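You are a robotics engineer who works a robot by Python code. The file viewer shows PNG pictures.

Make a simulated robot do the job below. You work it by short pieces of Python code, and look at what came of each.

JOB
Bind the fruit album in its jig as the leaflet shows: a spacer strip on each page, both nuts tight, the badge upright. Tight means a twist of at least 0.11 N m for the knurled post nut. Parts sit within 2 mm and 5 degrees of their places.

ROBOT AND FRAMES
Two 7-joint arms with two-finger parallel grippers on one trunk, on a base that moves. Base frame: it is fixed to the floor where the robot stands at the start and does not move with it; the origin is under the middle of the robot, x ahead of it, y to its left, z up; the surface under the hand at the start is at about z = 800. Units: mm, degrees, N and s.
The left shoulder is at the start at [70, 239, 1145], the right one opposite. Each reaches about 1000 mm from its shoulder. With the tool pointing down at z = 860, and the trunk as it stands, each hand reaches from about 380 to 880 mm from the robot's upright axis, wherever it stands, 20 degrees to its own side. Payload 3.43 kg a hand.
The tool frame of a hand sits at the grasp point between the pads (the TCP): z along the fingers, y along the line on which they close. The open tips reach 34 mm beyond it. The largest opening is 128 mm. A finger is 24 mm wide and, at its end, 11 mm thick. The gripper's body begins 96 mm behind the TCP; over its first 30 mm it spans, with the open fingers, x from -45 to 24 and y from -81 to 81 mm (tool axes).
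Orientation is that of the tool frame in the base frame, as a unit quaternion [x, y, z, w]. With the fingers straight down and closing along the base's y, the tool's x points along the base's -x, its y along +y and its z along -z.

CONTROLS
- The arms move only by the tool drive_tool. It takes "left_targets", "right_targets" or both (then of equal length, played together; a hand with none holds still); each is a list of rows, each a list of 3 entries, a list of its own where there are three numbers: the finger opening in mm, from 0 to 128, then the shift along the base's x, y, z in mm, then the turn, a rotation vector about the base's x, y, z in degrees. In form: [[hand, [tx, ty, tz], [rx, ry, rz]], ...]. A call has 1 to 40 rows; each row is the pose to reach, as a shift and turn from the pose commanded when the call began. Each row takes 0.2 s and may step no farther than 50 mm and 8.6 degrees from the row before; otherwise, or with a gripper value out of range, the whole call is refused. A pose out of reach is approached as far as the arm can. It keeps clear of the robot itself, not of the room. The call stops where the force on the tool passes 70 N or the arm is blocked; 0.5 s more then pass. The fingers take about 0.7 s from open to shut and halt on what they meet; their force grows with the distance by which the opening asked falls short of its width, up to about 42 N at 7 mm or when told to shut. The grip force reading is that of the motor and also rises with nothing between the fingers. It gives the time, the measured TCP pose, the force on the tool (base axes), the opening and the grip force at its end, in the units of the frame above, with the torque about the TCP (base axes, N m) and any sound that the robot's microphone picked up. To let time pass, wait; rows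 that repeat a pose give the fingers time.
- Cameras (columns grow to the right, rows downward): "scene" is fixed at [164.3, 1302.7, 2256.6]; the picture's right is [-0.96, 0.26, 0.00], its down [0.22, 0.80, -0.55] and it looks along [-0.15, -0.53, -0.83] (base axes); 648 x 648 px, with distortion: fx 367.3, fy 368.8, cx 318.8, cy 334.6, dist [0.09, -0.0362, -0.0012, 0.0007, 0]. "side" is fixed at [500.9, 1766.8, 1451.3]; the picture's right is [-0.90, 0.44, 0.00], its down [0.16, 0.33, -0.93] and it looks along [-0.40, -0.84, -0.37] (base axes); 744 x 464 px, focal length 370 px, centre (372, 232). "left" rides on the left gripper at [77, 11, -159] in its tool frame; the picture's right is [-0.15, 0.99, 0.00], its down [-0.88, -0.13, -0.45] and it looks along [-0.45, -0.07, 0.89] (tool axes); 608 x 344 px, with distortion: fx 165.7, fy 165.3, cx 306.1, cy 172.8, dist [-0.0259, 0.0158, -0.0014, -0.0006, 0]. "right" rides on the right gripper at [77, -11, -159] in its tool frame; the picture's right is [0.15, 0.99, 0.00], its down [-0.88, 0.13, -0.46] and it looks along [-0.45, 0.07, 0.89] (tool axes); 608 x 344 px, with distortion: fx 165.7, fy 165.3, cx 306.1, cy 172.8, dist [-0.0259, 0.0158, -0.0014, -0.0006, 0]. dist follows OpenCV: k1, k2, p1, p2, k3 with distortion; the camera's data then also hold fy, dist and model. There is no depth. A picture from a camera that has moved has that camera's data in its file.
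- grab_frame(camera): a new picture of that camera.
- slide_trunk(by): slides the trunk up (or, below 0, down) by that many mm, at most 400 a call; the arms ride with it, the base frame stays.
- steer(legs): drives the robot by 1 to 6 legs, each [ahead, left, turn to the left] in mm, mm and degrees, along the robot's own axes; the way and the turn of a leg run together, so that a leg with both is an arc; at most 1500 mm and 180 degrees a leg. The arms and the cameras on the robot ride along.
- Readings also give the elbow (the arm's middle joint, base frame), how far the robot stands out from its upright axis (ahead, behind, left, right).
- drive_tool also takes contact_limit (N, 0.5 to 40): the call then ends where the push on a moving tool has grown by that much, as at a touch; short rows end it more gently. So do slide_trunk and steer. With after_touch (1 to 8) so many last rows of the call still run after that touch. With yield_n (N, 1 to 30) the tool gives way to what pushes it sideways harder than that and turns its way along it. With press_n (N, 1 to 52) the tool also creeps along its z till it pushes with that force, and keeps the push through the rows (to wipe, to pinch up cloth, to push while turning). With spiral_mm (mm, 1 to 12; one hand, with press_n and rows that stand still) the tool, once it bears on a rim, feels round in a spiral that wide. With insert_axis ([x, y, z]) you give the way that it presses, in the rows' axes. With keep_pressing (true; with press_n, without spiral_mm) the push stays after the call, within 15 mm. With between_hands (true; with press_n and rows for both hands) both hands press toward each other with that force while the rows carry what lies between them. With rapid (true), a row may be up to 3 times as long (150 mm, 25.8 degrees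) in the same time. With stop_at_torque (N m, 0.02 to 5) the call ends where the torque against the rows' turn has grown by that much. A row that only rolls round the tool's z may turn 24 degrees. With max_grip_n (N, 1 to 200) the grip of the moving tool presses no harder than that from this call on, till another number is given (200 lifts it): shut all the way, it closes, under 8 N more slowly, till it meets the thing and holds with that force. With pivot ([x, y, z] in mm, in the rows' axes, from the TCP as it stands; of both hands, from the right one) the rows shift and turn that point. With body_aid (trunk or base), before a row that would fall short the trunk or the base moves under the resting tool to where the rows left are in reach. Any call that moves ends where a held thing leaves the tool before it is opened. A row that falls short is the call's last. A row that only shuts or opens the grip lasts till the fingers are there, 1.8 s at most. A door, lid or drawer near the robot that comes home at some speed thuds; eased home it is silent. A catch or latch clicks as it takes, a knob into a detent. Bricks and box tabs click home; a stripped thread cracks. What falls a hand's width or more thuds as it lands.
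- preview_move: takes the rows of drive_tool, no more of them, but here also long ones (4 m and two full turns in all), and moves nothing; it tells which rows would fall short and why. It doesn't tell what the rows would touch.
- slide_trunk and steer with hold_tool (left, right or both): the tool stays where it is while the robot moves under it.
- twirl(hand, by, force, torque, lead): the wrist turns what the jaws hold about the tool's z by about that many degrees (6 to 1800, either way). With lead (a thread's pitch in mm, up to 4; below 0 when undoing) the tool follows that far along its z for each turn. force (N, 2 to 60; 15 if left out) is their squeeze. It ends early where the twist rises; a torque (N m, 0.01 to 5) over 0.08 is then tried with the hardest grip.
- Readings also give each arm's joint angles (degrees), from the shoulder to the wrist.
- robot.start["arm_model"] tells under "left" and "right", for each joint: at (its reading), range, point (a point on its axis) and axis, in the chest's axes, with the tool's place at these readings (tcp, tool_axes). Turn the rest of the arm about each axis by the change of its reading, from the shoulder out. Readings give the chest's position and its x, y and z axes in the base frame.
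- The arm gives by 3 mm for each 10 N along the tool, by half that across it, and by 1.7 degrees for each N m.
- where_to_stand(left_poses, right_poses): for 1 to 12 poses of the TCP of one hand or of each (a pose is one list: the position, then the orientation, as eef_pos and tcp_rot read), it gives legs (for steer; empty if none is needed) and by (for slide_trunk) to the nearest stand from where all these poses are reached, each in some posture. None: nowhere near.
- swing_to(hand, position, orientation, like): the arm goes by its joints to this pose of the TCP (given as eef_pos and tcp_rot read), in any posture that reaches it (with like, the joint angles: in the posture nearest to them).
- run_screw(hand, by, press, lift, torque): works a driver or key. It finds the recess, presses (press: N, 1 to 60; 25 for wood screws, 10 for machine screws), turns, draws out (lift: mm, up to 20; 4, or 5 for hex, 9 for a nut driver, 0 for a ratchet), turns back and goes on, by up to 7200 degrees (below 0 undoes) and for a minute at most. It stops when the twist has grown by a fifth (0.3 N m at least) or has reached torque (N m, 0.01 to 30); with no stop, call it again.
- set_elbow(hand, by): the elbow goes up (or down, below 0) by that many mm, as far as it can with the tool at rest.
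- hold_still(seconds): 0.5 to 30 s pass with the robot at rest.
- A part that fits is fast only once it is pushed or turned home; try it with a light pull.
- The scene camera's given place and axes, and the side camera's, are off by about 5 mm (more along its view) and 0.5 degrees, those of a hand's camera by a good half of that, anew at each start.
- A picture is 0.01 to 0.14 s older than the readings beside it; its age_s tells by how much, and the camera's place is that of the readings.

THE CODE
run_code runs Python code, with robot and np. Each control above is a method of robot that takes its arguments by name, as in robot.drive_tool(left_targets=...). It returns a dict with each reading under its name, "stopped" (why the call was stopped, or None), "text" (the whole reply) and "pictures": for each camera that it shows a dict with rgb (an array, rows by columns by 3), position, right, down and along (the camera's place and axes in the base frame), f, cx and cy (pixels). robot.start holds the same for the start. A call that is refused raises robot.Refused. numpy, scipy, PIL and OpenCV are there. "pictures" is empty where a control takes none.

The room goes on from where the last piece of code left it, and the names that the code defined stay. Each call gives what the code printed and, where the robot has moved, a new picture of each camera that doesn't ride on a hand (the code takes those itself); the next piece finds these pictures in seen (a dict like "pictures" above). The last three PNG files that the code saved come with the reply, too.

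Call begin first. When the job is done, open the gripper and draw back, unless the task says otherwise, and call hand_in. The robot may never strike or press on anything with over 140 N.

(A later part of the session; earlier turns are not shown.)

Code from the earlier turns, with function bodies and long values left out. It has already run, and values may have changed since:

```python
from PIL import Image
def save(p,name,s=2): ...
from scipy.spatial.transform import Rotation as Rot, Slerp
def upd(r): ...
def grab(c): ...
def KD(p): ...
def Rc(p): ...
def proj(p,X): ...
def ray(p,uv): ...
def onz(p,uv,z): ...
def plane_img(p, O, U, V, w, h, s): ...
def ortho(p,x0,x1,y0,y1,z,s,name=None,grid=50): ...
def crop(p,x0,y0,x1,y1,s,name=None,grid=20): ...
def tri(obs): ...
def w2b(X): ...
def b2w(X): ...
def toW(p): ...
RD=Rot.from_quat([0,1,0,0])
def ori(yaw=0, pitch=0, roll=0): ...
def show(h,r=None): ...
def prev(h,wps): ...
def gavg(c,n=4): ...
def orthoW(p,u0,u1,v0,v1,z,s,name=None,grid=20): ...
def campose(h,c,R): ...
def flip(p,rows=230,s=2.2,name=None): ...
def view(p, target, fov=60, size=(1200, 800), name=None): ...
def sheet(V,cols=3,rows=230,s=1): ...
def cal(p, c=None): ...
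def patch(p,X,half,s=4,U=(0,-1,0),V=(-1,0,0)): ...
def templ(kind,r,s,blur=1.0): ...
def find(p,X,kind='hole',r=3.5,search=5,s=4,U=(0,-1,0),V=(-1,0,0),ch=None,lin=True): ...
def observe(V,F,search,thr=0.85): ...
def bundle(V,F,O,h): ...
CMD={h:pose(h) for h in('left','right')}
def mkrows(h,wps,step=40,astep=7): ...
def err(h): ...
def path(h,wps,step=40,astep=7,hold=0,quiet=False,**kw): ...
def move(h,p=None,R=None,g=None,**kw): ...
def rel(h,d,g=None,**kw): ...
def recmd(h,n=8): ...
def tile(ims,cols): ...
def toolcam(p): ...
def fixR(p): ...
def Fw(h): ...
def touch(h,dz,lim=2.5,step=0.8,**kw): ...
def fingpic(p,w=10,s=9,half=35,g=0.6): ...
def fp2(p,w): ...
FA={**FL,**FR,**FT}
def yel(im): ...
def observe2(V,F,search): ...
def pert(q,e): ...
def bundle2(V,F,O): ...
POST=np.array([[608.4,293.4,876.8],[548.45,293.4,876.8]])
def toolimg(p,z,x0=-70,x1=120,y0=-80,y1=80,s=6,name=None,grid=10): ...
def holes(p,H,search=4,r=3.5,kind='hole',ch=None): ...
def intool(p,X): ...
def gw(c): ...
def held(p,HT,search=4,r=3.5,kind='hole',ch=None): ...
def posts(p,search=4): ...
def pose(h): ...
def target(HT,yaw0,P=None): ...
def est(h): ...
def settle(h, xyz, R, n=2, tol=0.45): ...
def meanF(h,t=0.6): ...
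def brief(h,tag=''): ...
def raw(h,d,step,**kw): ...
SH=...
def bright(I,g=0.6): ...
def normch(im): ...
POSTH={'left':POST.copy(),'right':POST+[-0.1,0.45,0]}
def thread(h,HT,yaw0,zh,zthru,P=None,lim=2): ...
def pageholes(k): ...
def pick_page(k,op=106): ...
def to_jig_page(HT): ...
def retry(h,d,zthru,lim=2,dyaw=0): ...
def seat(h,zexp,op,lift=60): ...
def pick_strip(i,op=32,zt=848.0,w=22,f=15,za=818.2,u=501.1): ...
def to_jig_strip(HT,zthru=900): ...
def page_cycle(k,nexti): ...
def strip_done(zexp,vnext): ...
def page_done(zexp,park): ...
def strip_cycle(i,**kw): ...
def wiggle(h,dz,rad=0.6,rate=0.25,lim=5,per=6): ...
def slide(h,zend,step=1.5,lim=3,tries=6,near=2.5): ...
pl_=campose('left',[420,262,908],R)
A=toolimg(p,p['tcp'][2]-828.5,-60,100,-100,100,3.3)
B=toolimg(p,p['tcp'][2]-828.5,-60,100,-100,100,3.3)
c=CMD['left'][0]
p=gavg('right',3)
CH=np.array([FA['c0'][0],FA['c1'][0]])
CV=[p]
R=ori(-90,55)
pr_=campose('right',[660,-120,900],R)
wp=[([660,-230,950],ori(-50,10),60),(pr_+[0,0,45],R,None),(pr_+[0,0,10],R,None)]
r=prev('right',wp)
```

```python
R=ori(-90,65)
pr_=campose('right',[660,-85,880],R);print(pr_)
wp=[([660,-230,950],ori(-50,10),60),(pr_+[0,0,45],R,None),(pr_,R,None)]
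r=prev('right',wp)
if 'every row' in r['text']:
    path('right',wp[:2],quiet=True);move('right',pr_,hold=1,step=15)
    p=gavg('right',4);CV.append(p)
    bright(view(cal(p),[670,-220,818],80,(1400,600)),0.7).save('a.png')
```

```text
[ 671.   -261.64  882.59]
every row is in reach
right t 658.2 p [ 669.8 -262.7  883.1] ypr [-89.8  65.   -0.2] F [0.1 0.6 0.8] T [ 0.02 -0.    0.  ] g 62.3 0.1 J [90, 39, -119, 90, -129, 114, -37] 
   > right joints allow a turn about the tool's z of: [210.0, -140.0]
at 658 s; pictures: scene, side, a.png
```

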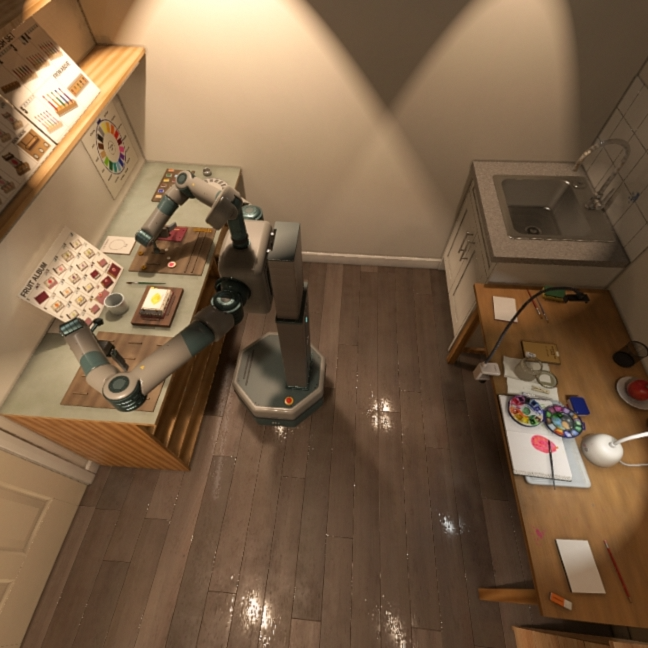

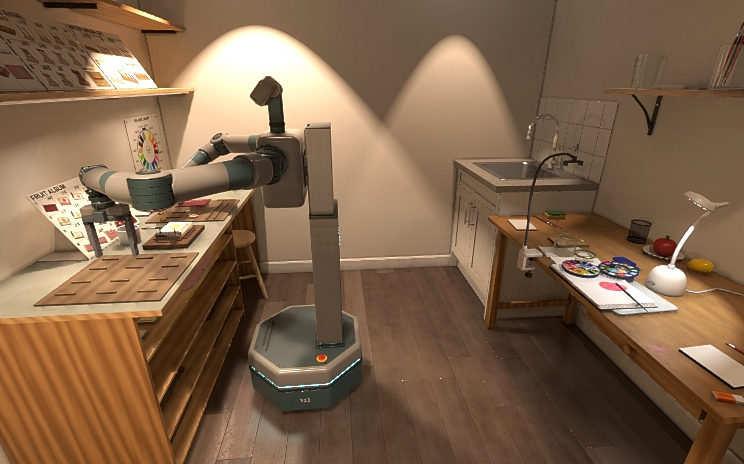

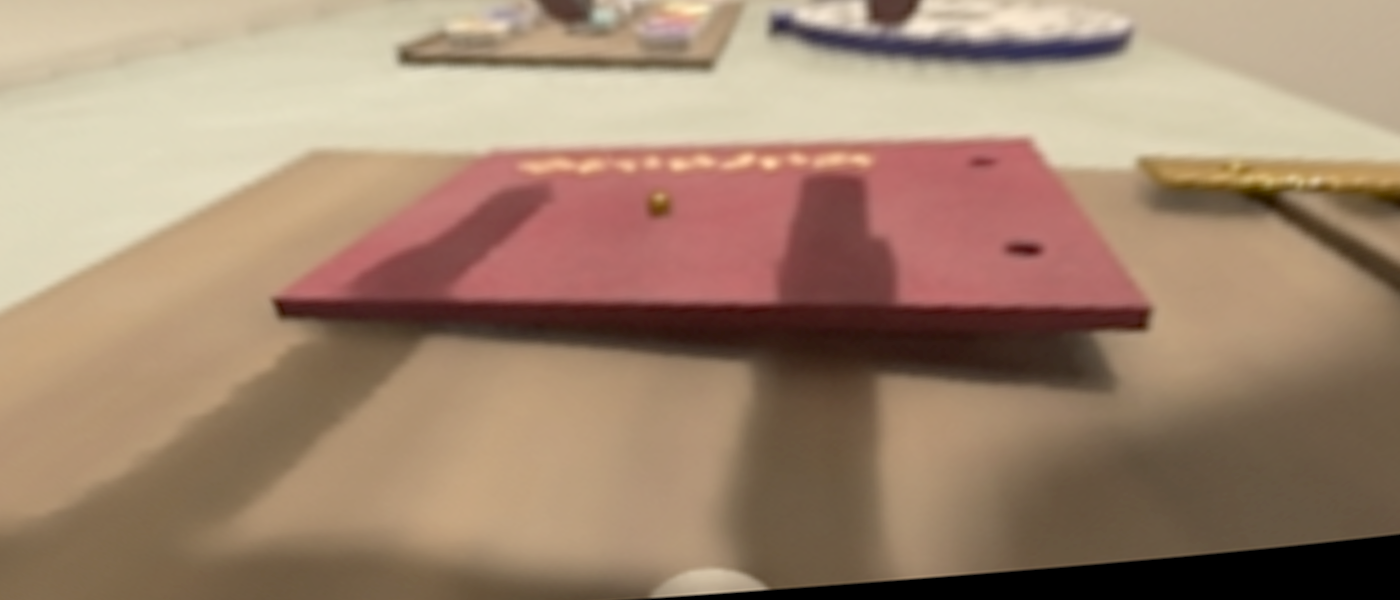

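```python
def view2uv(p,target,fov,size,xy):
    a=np.asarray(target,float)-p['position'];a/=np.linalg.norm(a)
    r=np.cross(a,[0,0,1.]); r/=np.linalg.norm(r); d=np.cross(a,r)
    w=200*np.tan(np.radians(fov/2)); s=size[0]/w; h=size[1]/s
    return proj(p,p['position']+100*a-r*w/2-d*h/2+r*xy[0]/s+d*xy[1]/s)
q0,q1=cal(CV[0]),cal(CV[1])
A=[(596.5,-212.6),(589,-321.5),(747.3,-226.8),(740.3,-331),(610.8,-238.4),(606.5,-298.0),(683.6,-265.9)]
B=[(1151,306),(1030,138),(273,297),(494,151),(1023,248),(982,161),(658,200)]
X=[]
for a,b in zip(A,B):
    x,e=tri([(q0,proj(q0,[a[0],a[1],825])),(q1,view2uv(q1,[670,-220,818],80,(1400,600),b))]);X.append(x);print(x,e)
X=np.array(X)
M=np.array([[15,55,0],[15,-55,0],[-145,55,0],[-145,-55,0],[0,30,0],[0,-30,0.]])  # cover frame like tool: x to spine, y left, z down
Rcv,rssd=Rot.align_vectors(X[:6]-X[:6].mean(0),M-M.mean(0)); Ocv=X[:6].mean(0)-Rcv.apply(M.mean(0))
print(rssd,Ocv,(Rcv*RD.inv()).as_euler('ZYX',degrees=True),Rcv.inv().apply(X-Ocv))
```

```text
[ 596.36 -212.23  823.97] [array([ 0.1, -0.1]), array([0.3, 0.1])]
[ 588.37 -321.43  824.24] [array([ 0.2, -0.5]), array([0.5, 0.1])]
[ 755.21 -224.38  812.85] [array([-0. , -0.2]), array([0.3, 0.2])]
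[ 746.83 -333.64  813.44] [array([-0. , -0.5]), array([0.4, 0.3])]
[ 610.42 -237.97  823.42] [array([ 0.2, -0.4]), array([0.7, 0.2])]
[ 606.01 -297.94  823.79] [array([ 0.1, -0.5]), array([0.5, 0.2])]
[ 684.58 -265.75  821.51] [array([ 0. , -0.3]), array([0.3, 0.2])]
1.6416939012509806 [ 607.43 -267.97  823.33] [-4.37  4.03 -0.25] [[  15.29   54.73    0.21]
 [  14.96  -54.75    0.38]
 [-144.41   54.72    0.09]
 [-144.34  -54.86   -0.02]
 [  -0.68   30.14   -0.27]
 [  -0.83  -29.99   -0.39]
 [ -76.69    8.07   -3.61]]
at 658 s; pictures: none, as the robot has not moved
```

```python
Rc_=ori(-4.37,-4.0); Oc=np.array([607.9,-268.0,823.4])
Tg=Oc-Rc_.apply([45,0.3,28]); print(Tg)
up=-Rc_.apply([0,0,1])
path('right',[(pr_+[0,0,45],None,None),([660,-240,950],ori(-50,10),118),(Tg+50*up,Rc_,None)],quiet=True)
p=settle('right',Tg+14*up,Rc_,tol=0.6)
CH=Oc+Rc_.apply([[0,30,0],[0,-30,0]])
p=gavg('right',3);H,sc=holes(p,CH,ch=normch);print(H,sc,intool(p,H))
bright(toolimg(p,42,-110,70,-80,80,4.5),0.8).save('a.png')
```

```text
[ 654.58 -271.87  848.19]
  off [-1.96 -1.12 -0.67] [-0.08  0.14  0.12]
  off [-0.47 -1.05  0.5 ] [-0.23  0.15  0.01]
[[ 609.69 -236.08  823.4 ]
 [ 604.94 -297.02  823.4 ]] [0.68, 0.96] [[ 45.24  31.82  40.11]
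 [ 45.36 -29.3   39.74]]
at 665 s; pictures: scene, side, a.png
```

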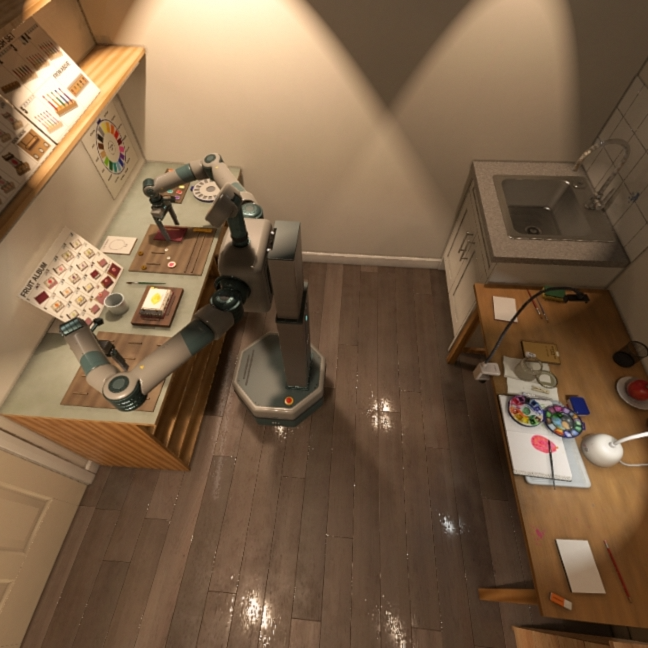

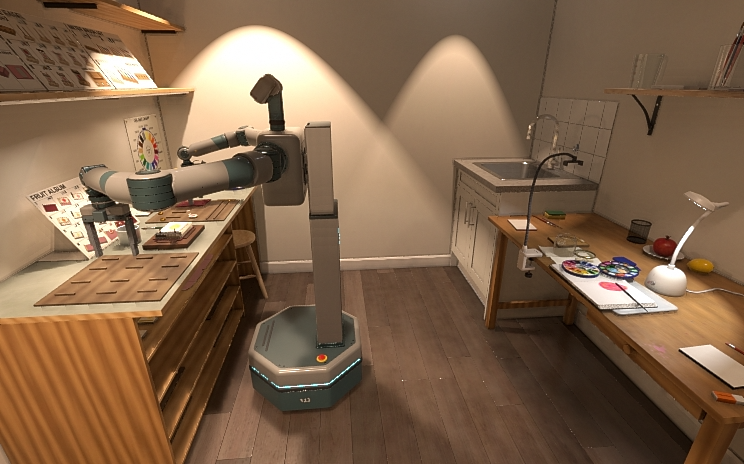

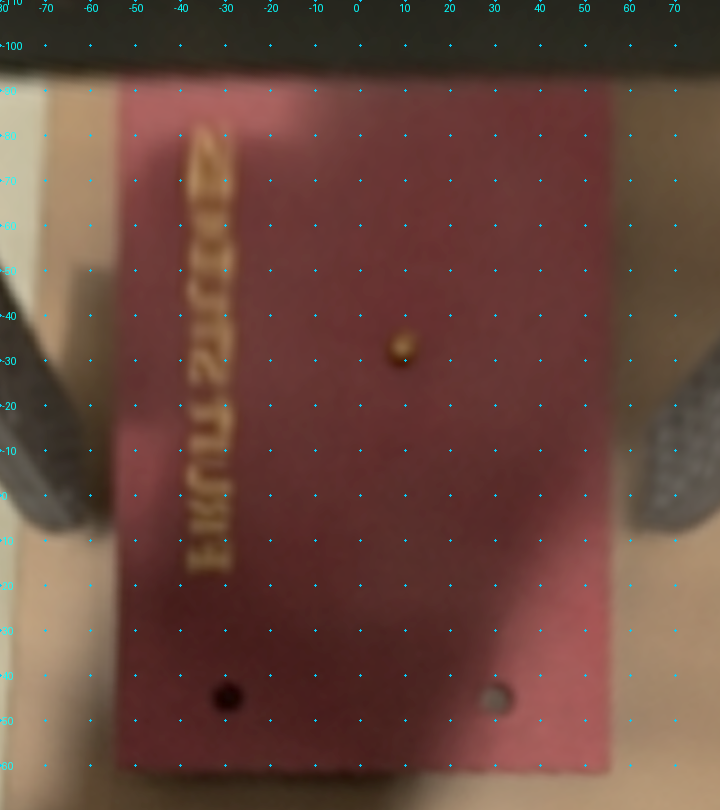

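```python
r=raw('right',-13*up+[0,0.3,0],0.8,contact_limit=2);brief('right',bool(r['stopped']))
if not r['stopped']:
    move('right',g=98,max_grip_n=25,hold=4)
    p=gavg('right',2);H,sc=holes(p,CH,ch=normch);HT=intool(p,H);print(HT,sc,p['tcp'])
    A=bright(toolimg(p,28,-90,70,-70,70,4.5),0.8)
    rel('right',25*up,step=5,hold=1)
    move('right',CMD['right'][0]+[0,0,30],ori(-6),hold=1)
    HT[:,2]=28
    p=gavg('right',3);print(held(p,HT,ch=normch))
    tile([A,bright(toolimg(p,28,-90,70,-70,70,4.5),0.8)],2).save('a.png')
```

```text
False p [ 656.3 -271.4  848.4] F [ 0.  -0.1 -0.1] T [-0.01 -0.03 -0.01] g 118.6 0.1
right t 670.0 p [ 656.3 -271.1  848.1] ypr [-4.2 -4.   0.2] F [-0.3  0.1 -0.1] T [ 0.01 -0.03  0.01] g 109.2 23.7 J [91, 59, -106, 80, -85, 79, -155] 
   > right joints allow a turn about the tool's z of: [330.0, -10.0]
[[ 45.6   31.54  28.49]
 [ 45.84 -29.61  28.21]] [0.68, 0.97] [ 654.72 -270.79  848.47]
right t 671.6 p [ 658.1 -272.   872.3] ypr [-4.2 -4.   0.2] F [ 0.2 -0.9  0.1] T [-0.04 -0.01  0.01] g 109.2 24.2 J [93, 60, -105, 81, -85, 81, -155] 
   > right joints allow a turn about the tool's z of: [330.0, -10.0]
right t 672.8 p [ 656.1 -272.4  903.1] ypr [-6.1  0.1  0.4] F [ 0.6  0.1 -0.5] T [0.   0.02 0.02] g 109.2 25.0 J [95, 62, -103, 86, -87, 81, -151] 
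   > right joints allow a turn about the tool's z of: [320.0, -20.0]
(array([[ 46.16,  30.48,  28.  ],
       [ 44.78, -29.72,  28.  ]]), [0.88, 0.92])
at 673 s; pictures: scene, side, a.png
```

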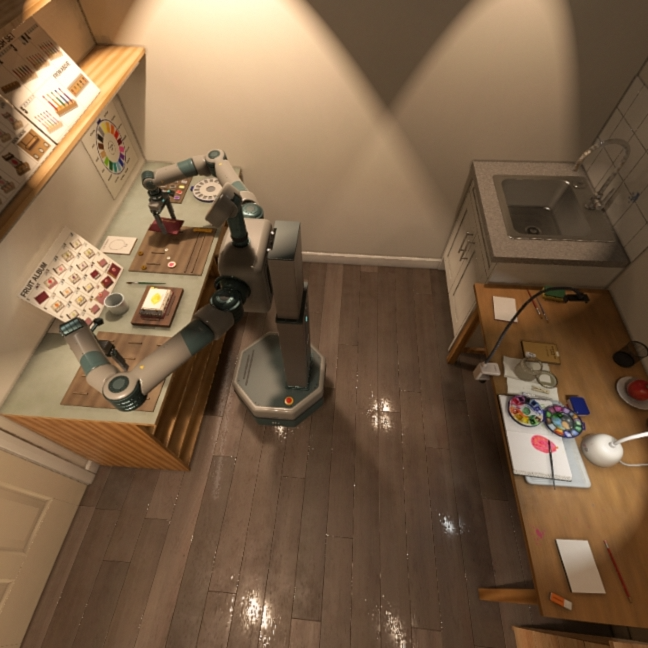

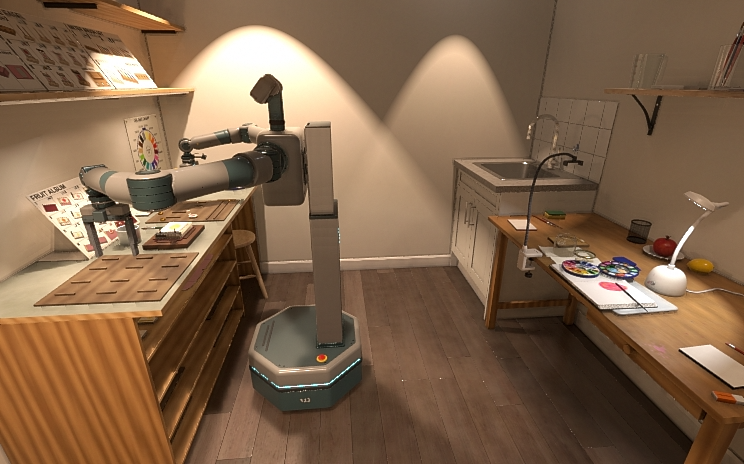

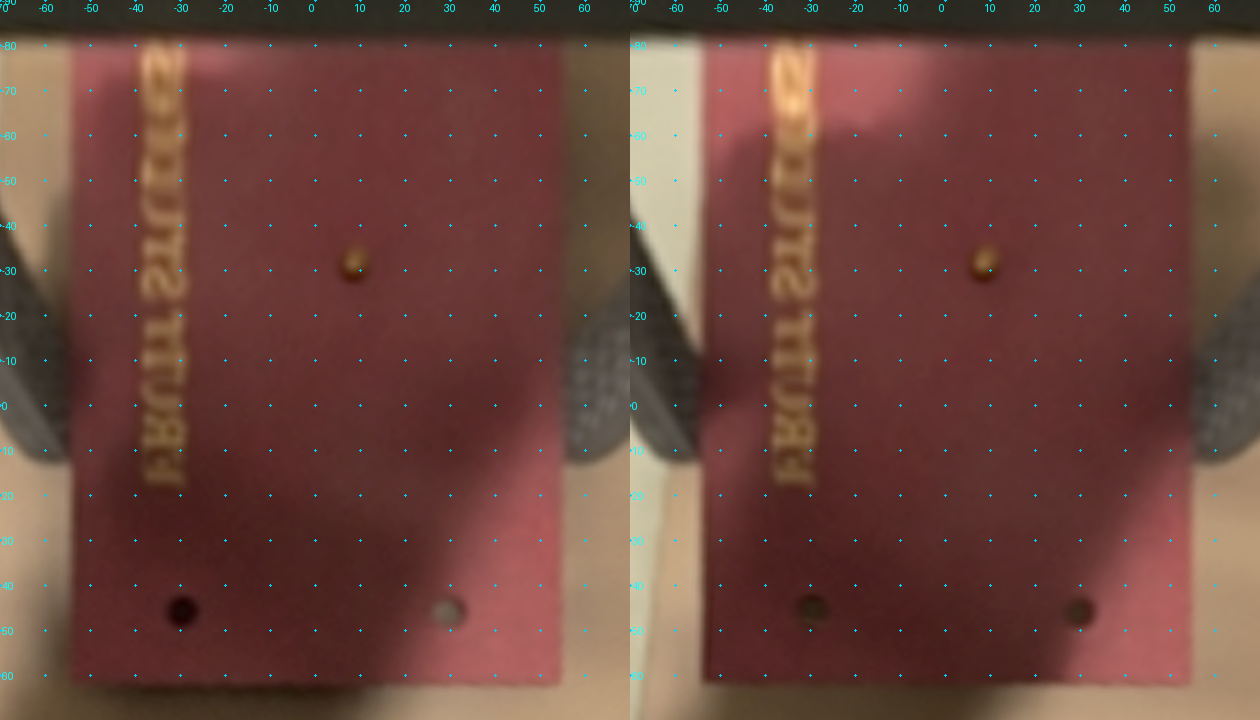

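```python
HT=np.array([[45.9,30.25,28],[45.9,-29.7,28]])
path('right',[([650,-260,935],ori(-10),None),([590,0,935],ori(-60),None),([578,215,930],ori(-90),None)],step=30,astep=6,quiet=True)
PS=[]
for v_ in (218,222):
    move('right',[578,v_,916],ori(-90),hold=1,quiet=True)
    p=gavg('right',3);PP,sc=posts(p);print(PP,sc,p['tcp'],pose('right')[0],intool(p,PP).round(1).tolist());PS.append(PP)
print(held(p,HT,ch=normch))
bright(toolimg(p,p['tcp'][2]-876.8,-40,100,-70,70,5),0.8).save('a.png')
```

```text
[[607.15 294.03 876.8 ]
 [549.11 295.12 876.8 ]] [0.98, 0.82] [579.03 219.93 914.23] [578.86 218.3  916.4 ] [[74.0, 28.2, 37.4], [75.3, -29.8, 37.4]]
[[608.36 294.26 876.8 ]
 [549.87 295.91 876.8 ]] [0.98, 0.83] [579.73 223.95 915.12] [578.74 222.31 915.7 ] [[70.4, 28.5, 38.3], [72.0, -30.0, 38.1]]
(array([[ 45.86,  30.42,  28.  ],
       [ 45.75, -29.57,  28.  ]]), [0.99, 0.98])
at 679 s; pictures: scene, side, a.png
```

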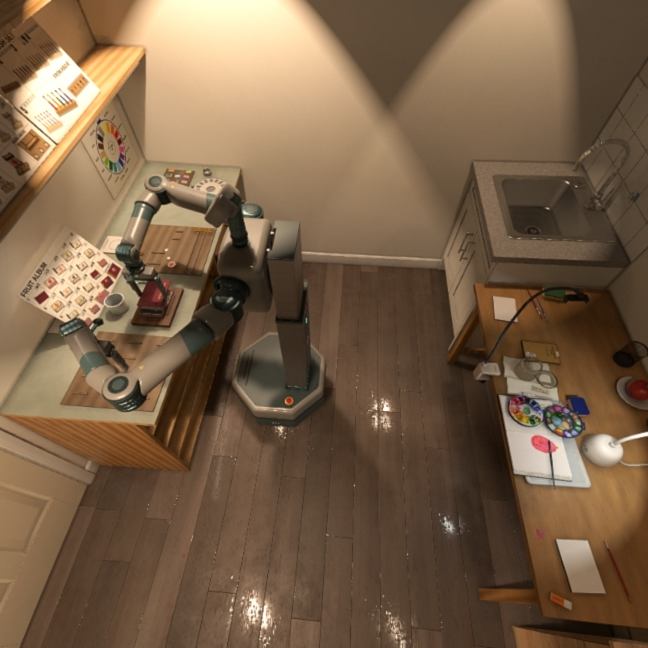

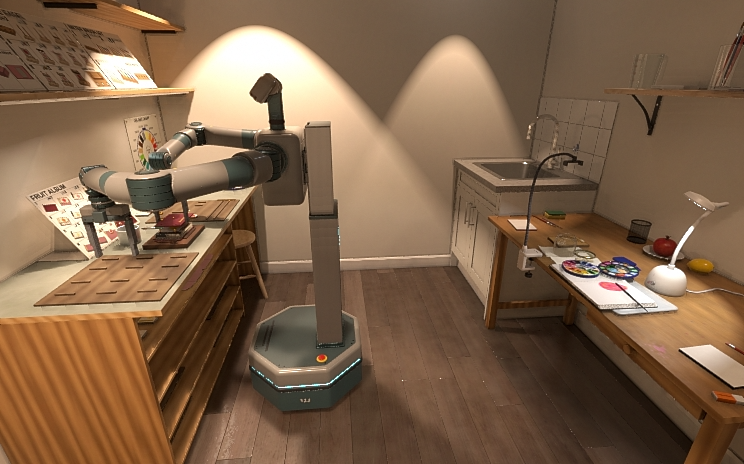

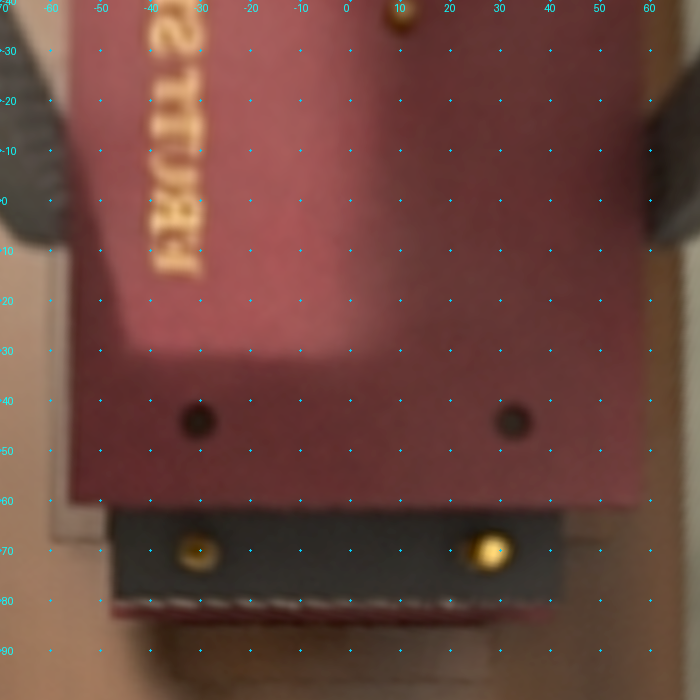

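```python
HT=np.array([[45.85,30.35,28],[45.8,-29.6,28]])
r=thread('right',HT,-90,913,900,P=POST+[-0.3,0.4,0])
p=gavg('right',3);print(p['tcp'],posts(p))
bright(toolimg(p,28,10,80,-70,70,7),0.8).save('a.png')
```

```text
target [577.71 247.98] -90.0477862937682
  off [ 0.12  0.44 -1.29] [-0.12 -0.06  0.01]
   thread True p [579.2 248.7 909.3] F [-0.8  0.5 -0.4] T [ 0.05 -0.05  0.02] g 109.2 24.1
[577.72 250.2  909.33] (array([[607.08, 294.65, 876.8 ],
       [548.07, 289.54, 876.8 ]]), [0.95, 0.22])
at 683 s; pictures: scene, side, a.png
```

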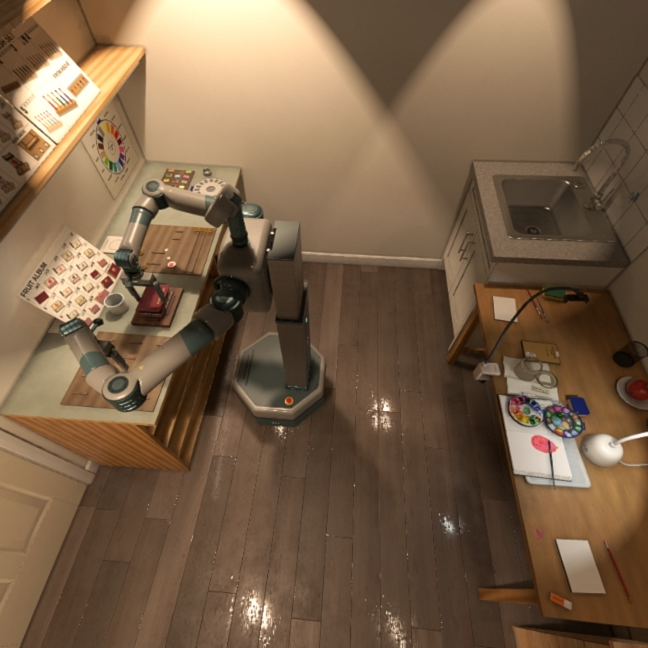

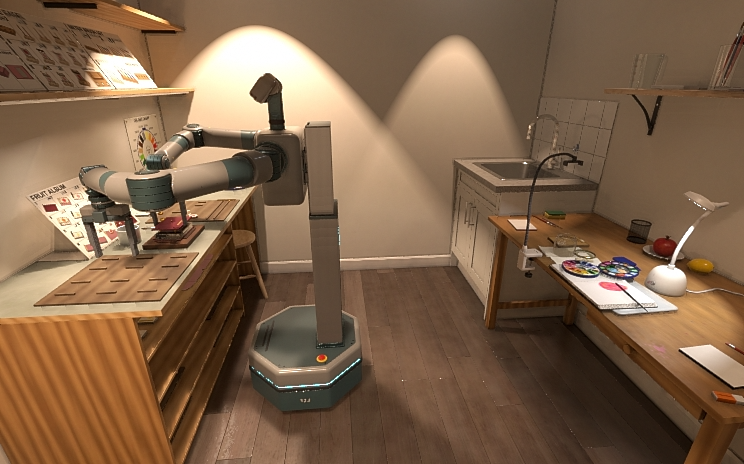

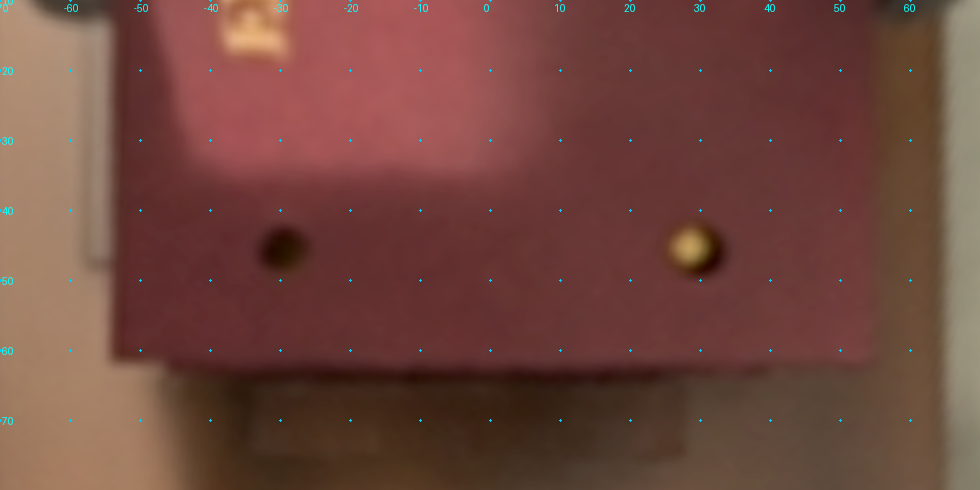

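```python
r=retry('right',[-0.8,-1.2],900)
p=gavg('right',3);PP,sc=posts(p);print(p['tcp'],intool(p,PP),sc)
bright(toolimg(p,28,10,80,-70,70,6),0.8).save('a.png')
if not r['stopped']:
    ok=slide('right',892);brief('right',ok)
    if ok:
        r=raw('right',[0,0,-7],0.6,contact_limit=2.5);p=gavg('right',2);brief('right',str(bool(r['stopped']))+str(p['tcp']))
        bright(toolimg(p,28,-80,80,-70,70,4),0.8).save('b.png')
```

```text
retry False p [578.1 247.2 899.5] F [-0.1  0.1 -1.5] T [0.   0.02 0.03] g 109.2 24.8
[577.73 247.61 899.91] [[ 46.38  29.7   23.09]
 [ 48.22 -29.69  23.  ]] [0.99, 0.81]
   True p [578.1 246.  892.9] F [-0.8 -0.3 -1.3] T [-0.04  0.02  0.  ] g 109.2 24.6
   True[578.54 248.92 890.71] p [579.1 246.4 891.7] F [-0.4  0.5  1.1] T [ 0.05 -0.04 -0.02] g 109.2 24.3
at 691 s; pictures: scene, side, a.png, b.png
```

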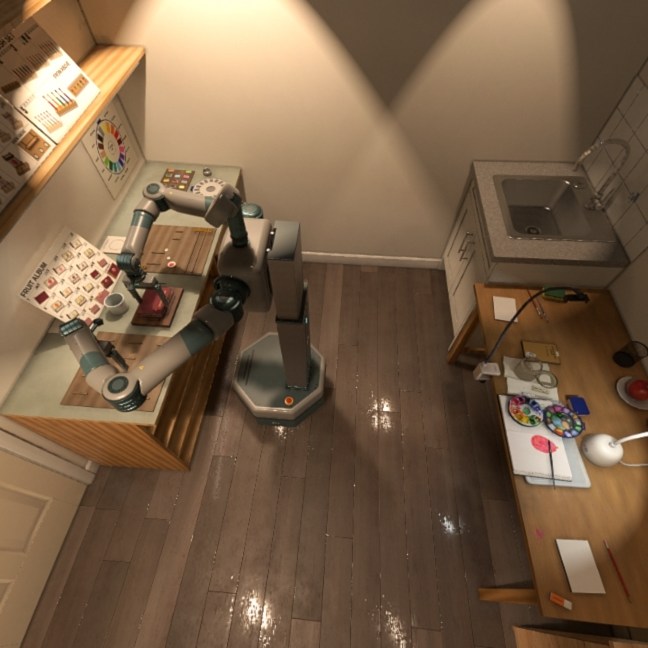

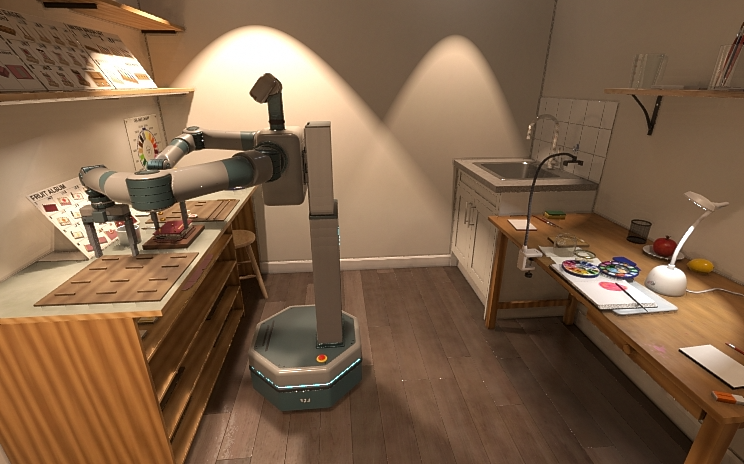

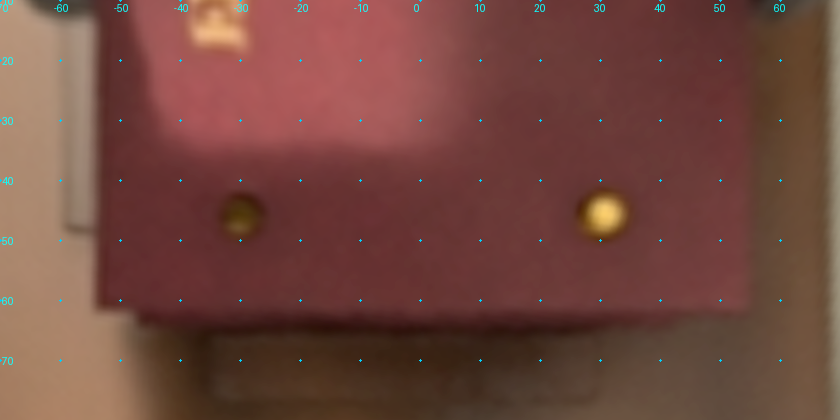

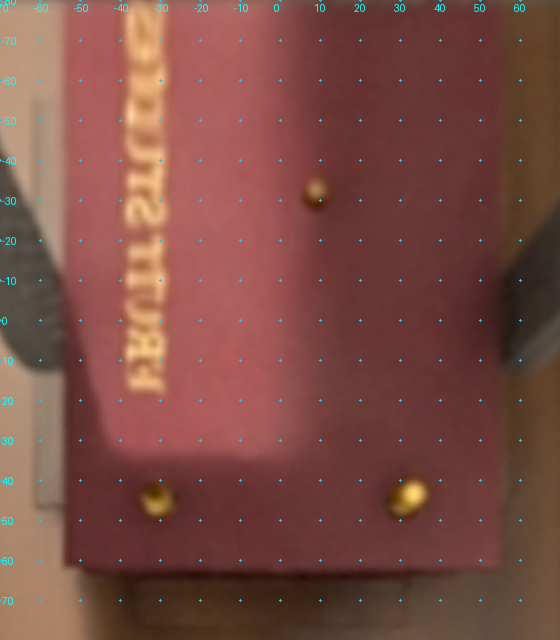

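```python
move('right',g=122,hold=3,quiet=True)
c=CMD['right'][0];path('right',[(c+[0,0,6],None,None),([c[0],c[1],935],None,None)],step=12,quiet=True)
move('right',[578,170,925],hold=1,quiet=True)
p=gavg('right',3);CVP=p;bright(orthoW(cal(p),510,650,130,330,861,4.5),0.8).save('a.png')
path('right',[([560,0,935],ori(-40),34),([501,-317,925],ori(0),None)],quiet=True)
move('right',[501.1,-317.3,862],hold=1,step=25)
p=gavg('right',3);print(holes(p,SH[6],ch=normch))
bright(toolimg(p,p['tcp'][2]-819,-70,70,-50,50,6),0.8).save('b.png')
```

```text
right t 700.8 p [ 502.2 -316.5  859. ] ypr [0.1 0.2 0.3] F [-0.  -0.2  0.3] T [ 0.02 -0.03 -0.01] g 34.1 0.1 J [90, 83, -104, 108, -94, 77, -155] 
   > right joints allow a turn about the tool's z of: [320.0, -10.0]
(array([[ 533.61, -319.01,  818.2 ],
       [ 473.66, -319.91,  818.2 ]]), [0.92, 0.9])
at 701 s; pictures: scene, side, a.png, b.png
```

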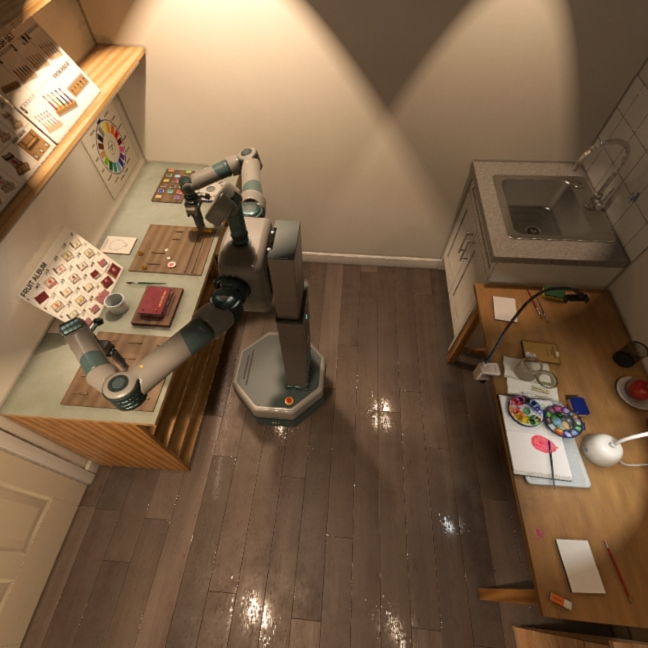

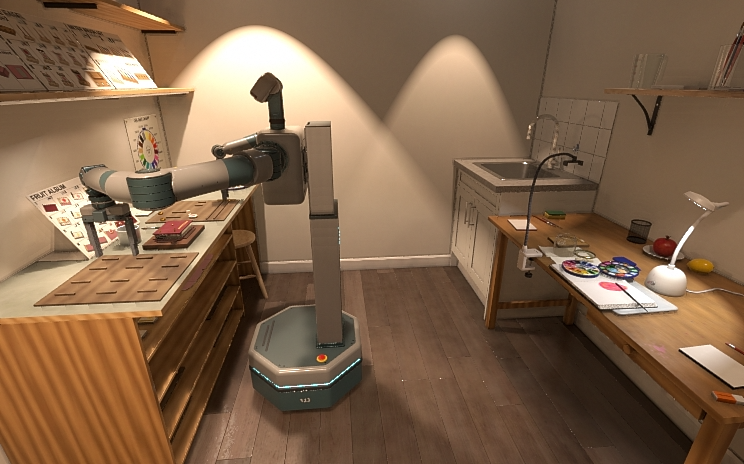

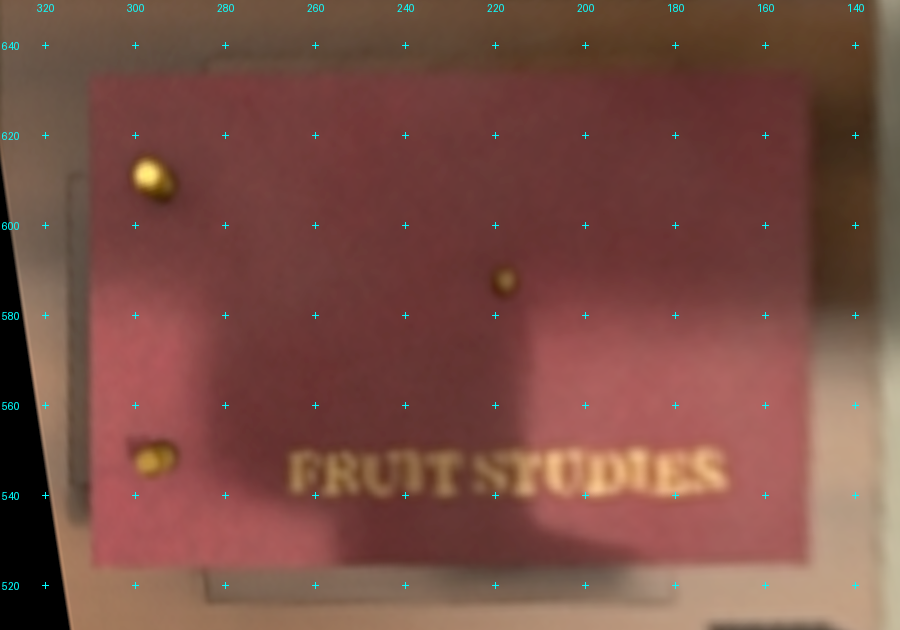

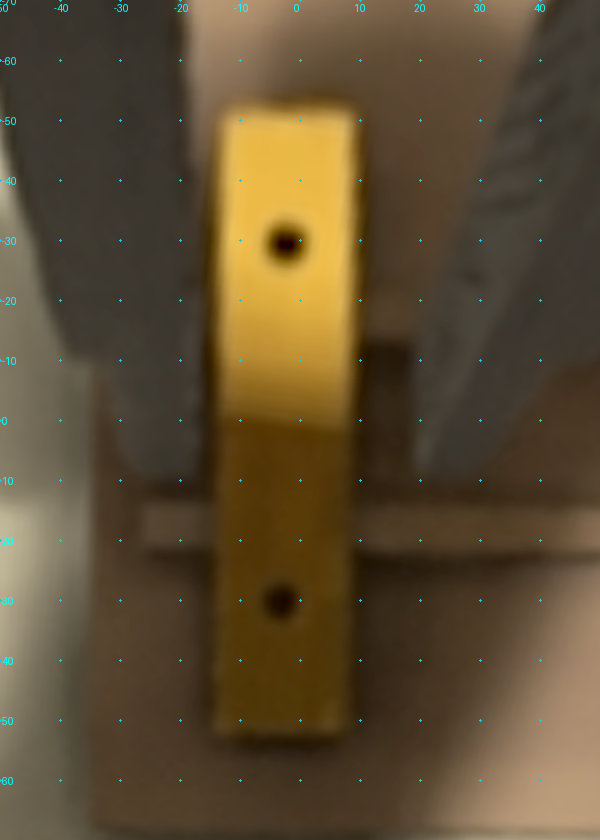

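```python
print(p['tcp'])
SH[6]=np.array([[533.3,-318.6,819],[473.3,-319.3,819]])
HT,I=pick_strip(6,op=34,zt=848.3,w=24,f=22,za=819,u=503.0)
I.save('b.png')
```

```text
[ 503.66 -316.84  858.81]
  off [ 0.54  0.93 -2.83] [ 0.35 -0.05 -0.06]
  off [ 1.   -0.92 -0.42] [ 0.33 -0.14 -0.11]
  align [[-29.4, 0.7, 39.5], [31.0, 0.8, 39.4]] [0.92, 0.9]
   down False p [ 503.7 -319.8  848.4] F [ 0.1  0.9 -0.5] T [0.01 0.01 0.  ] g 34.1 0.1
   shut p [ 503.1 -319.4  848.4] F [-0.2  0.2  0.5] T [ 0.01 -0.04  0.  ] g 20.7 19.2
Traceback (most recent call last):
  File "code68", line 4, in <module>
    HT,I=pick_strip(6,op=34,zt=848.3,w=24,f=22,za=819,u=503.0)
         ~~~~~~~~~~^^^^^^^^^^^^^^^^^^^^^^^^^^^^^^^^^^^^^^^^^^^
  File "code42", line 15, in pick_strip
    assert w-2.5<ST['right_grip_width']<w+1.5
           ^^^^^^^^^^^^^^^^^^^^^^^^^^^^^^^^^^
AssertionError
at 708 s; pictures: scene, side
```

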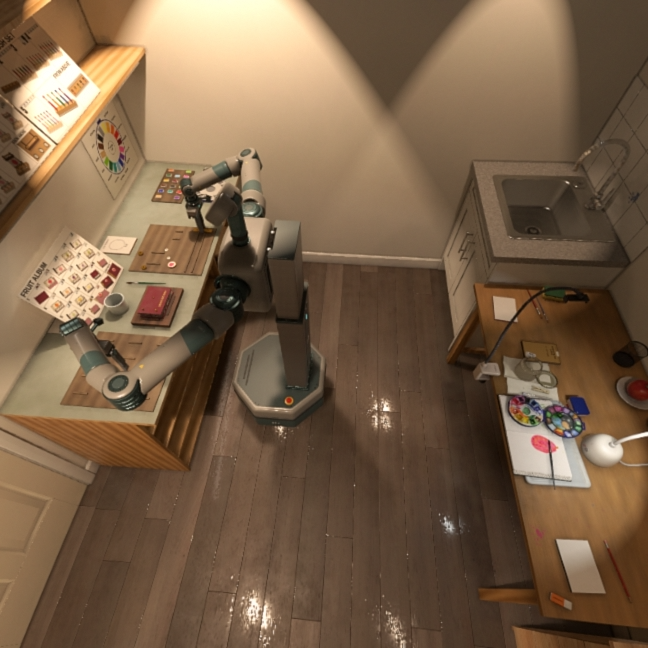

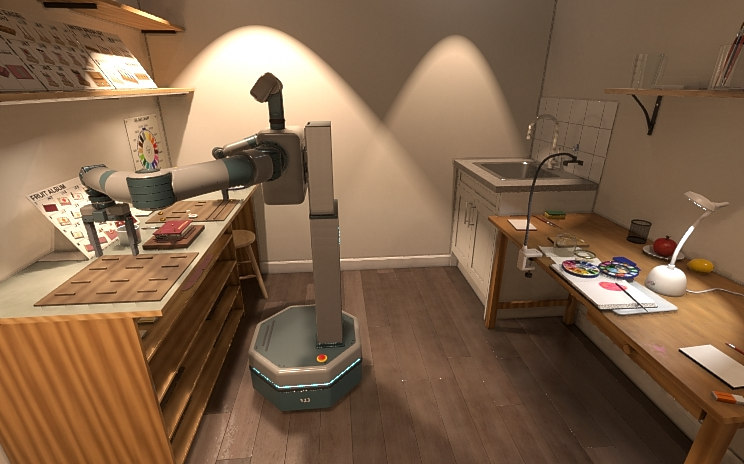

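```python
p=gavg('right',2);H,sc=holes(p,SH[6],ch=normch);HT=intool(p,H);HT[:,2]=(p['tcp'][2]+848.4*2)/3-819
HT,sc=held(p,HT,ch=normch);A=bright(toolimg(p,HT[0][2],-60,60,-30,30,5),0.8)
rel('right',[0,0,25],step=6,hold=1)
p=gavg('right',2);print(HT,sc,held(p,HT,ch=normch))
tile([A,bright(toolimg(p,HT[0][2],-60,60,-30,30,5),0.8)],2).save('b.png')
```

```text
right t 709.7 p [ 503.2 -318.6  873. ] ypr [ 0.6 -0.   0. ] F [-0.6  0.3 -0.3] T [-0.01  0.03  0.01] g 20.7 19.3 J [91, 84, -102, 108, -94, 79, -156] 
   > right joints allow a turn about the tool's z of: [320.0, -10.0]
[[-30.17   0.41  29.4 ]
 [ 30.05   0.04  29.4 ]] [0.89, 0.85] (array([[-30.22,   0.41,  29.4 ],
       [ 30.6 ,   0.01,  29.4 ]]), [0.93, 0.75])
at 710 s; pictures: scene, side, b.png
```

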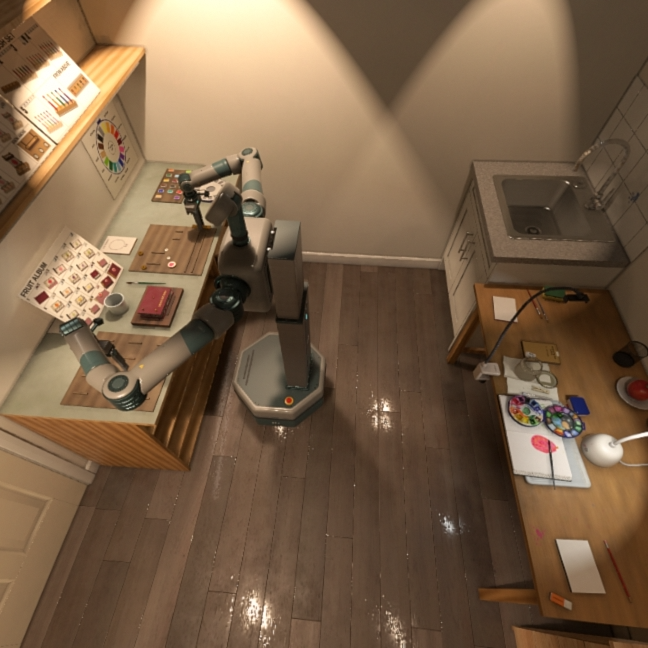

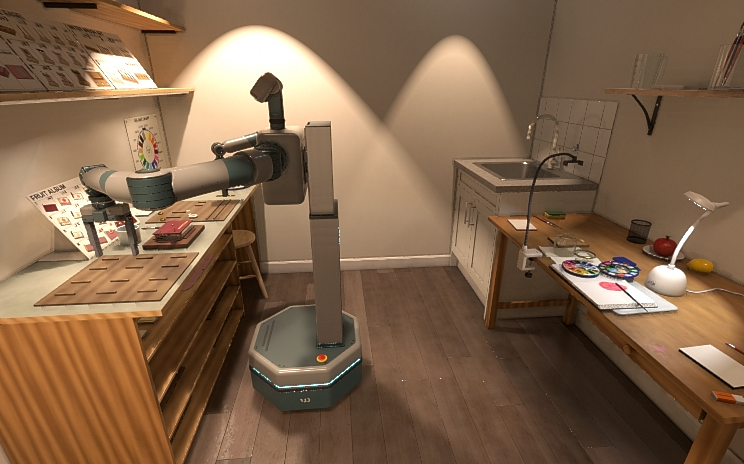

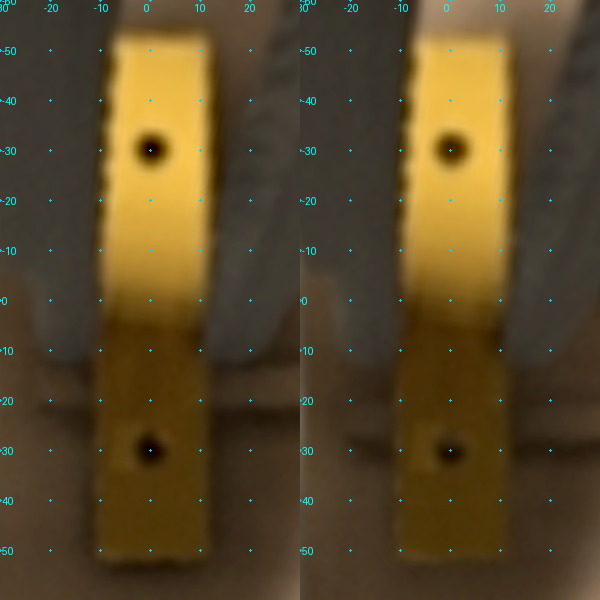

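```python
HT=np.array([[-30.1,0.3,29.4],[29.9,0.3,29.4]])
POSTH['right']=POST+[-0.6,0.2,0]
r,p=to_jig_strip(HT,zthru=901)
PP,sc=posts(p);print(intool(p,PP),sc)
bright(toolimg(p,HT[0][2],-60,60,-30,30,6),0.8).save('a.png')
```

```text
target [577.73 293.3 ] 0.0
  off [0.02 0.46 1.01] [-0.45  0.16  0.09]
  off [0.14 0.69 0.01] [ 0.13 -0.28  0.05]
   thread False p [577.4 293.1 901.3] F [ 0.2 -0.2 -0.1] T [-0.   -0.02  0.01] g 20.7 19.4
[577.9  293.45 901.19]
[[-31.96   0.91  24.19]
 [ 28.84   1.9   24.57]] [0.38, 0.32]
at 721 s; pictures: scene, side, a.png
```

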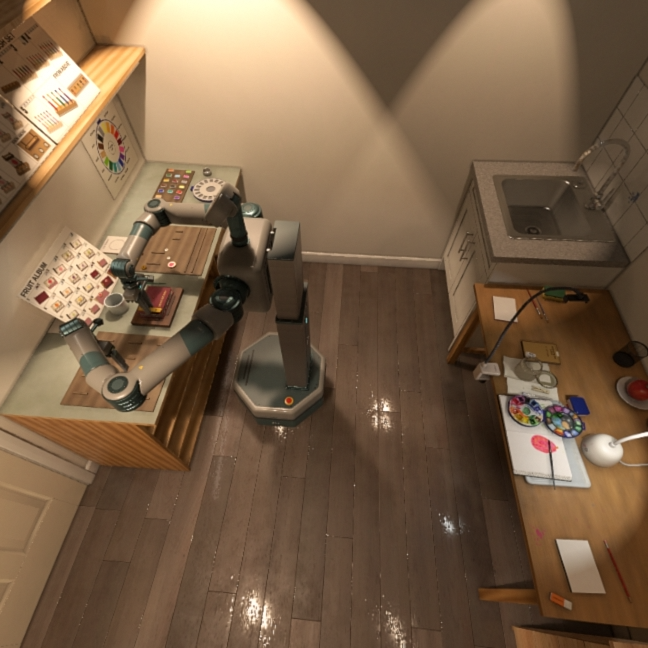

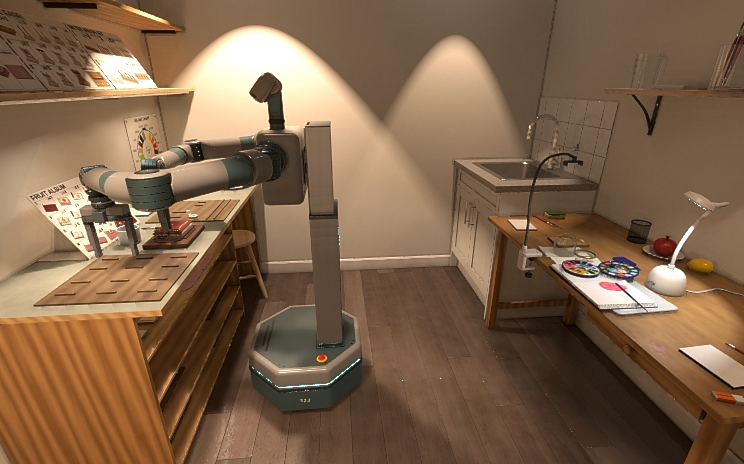

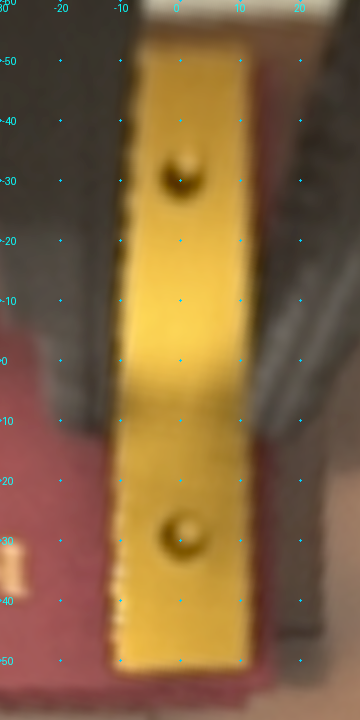

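```python
r=wiggle('right',8,rad=0.4,lim=4);p=gw('right');print(p['tcp'])
raw('right',[0,0,0.6],1)
move('right',g=32,hold=3,quiet=True)
c=CMD['right'][0];path('right',[(c+[0,0,6],None,None),([c[0],c[1],930],None,None)],step=12,quiet=True)
move('right',[610,235,928],hold=1,quiet=True);p=gavg('right',2);orthoW(cal(p),510,650,200,330,865,4,'a.png')
# side view with the left camera
move('right',[620,-94,925],quiet=True)
R=ori(0,68)
pl_=campose('left',[430,275,915],R)
wp=[([600,400,965],ori(30,10),60),(pl_+[0,0,35],R,None),(pl_,R,None)]
path('left',wp[:2],quiet=True);move('left',pl_,hold=1)
S2=gavg('left',4)
view(cal(S2),[548,290,860],50,(1200,700),'b.png')
Image.fromarray(plane_img(cal(S2),[524,320,895],[0,-1,0],[0,0,-1],190,75,7)).save('c.png')
```

```text
wiggle True p [577.  293.2 894.7] F [-2.8  0.1  2.4] T [-0.04  0.04 -0.01] g 20.7 19.8
[576.57 293.19 894.34]
left t 740.7 p [606.5 262.4 925.8] ypr [-1.1 68.4  0.9] F [-1.2  0.1 -0.1] T [-0.01  0.02  0.01] g 59.9 0.0 J [95, 8, -128, 131, -163, 108, -46] 
   > left joints allow a turn about the tool's z of: [150.0, -220.0]
at 741 s; pictures: scene, side, a.png, b.png, c.png
```

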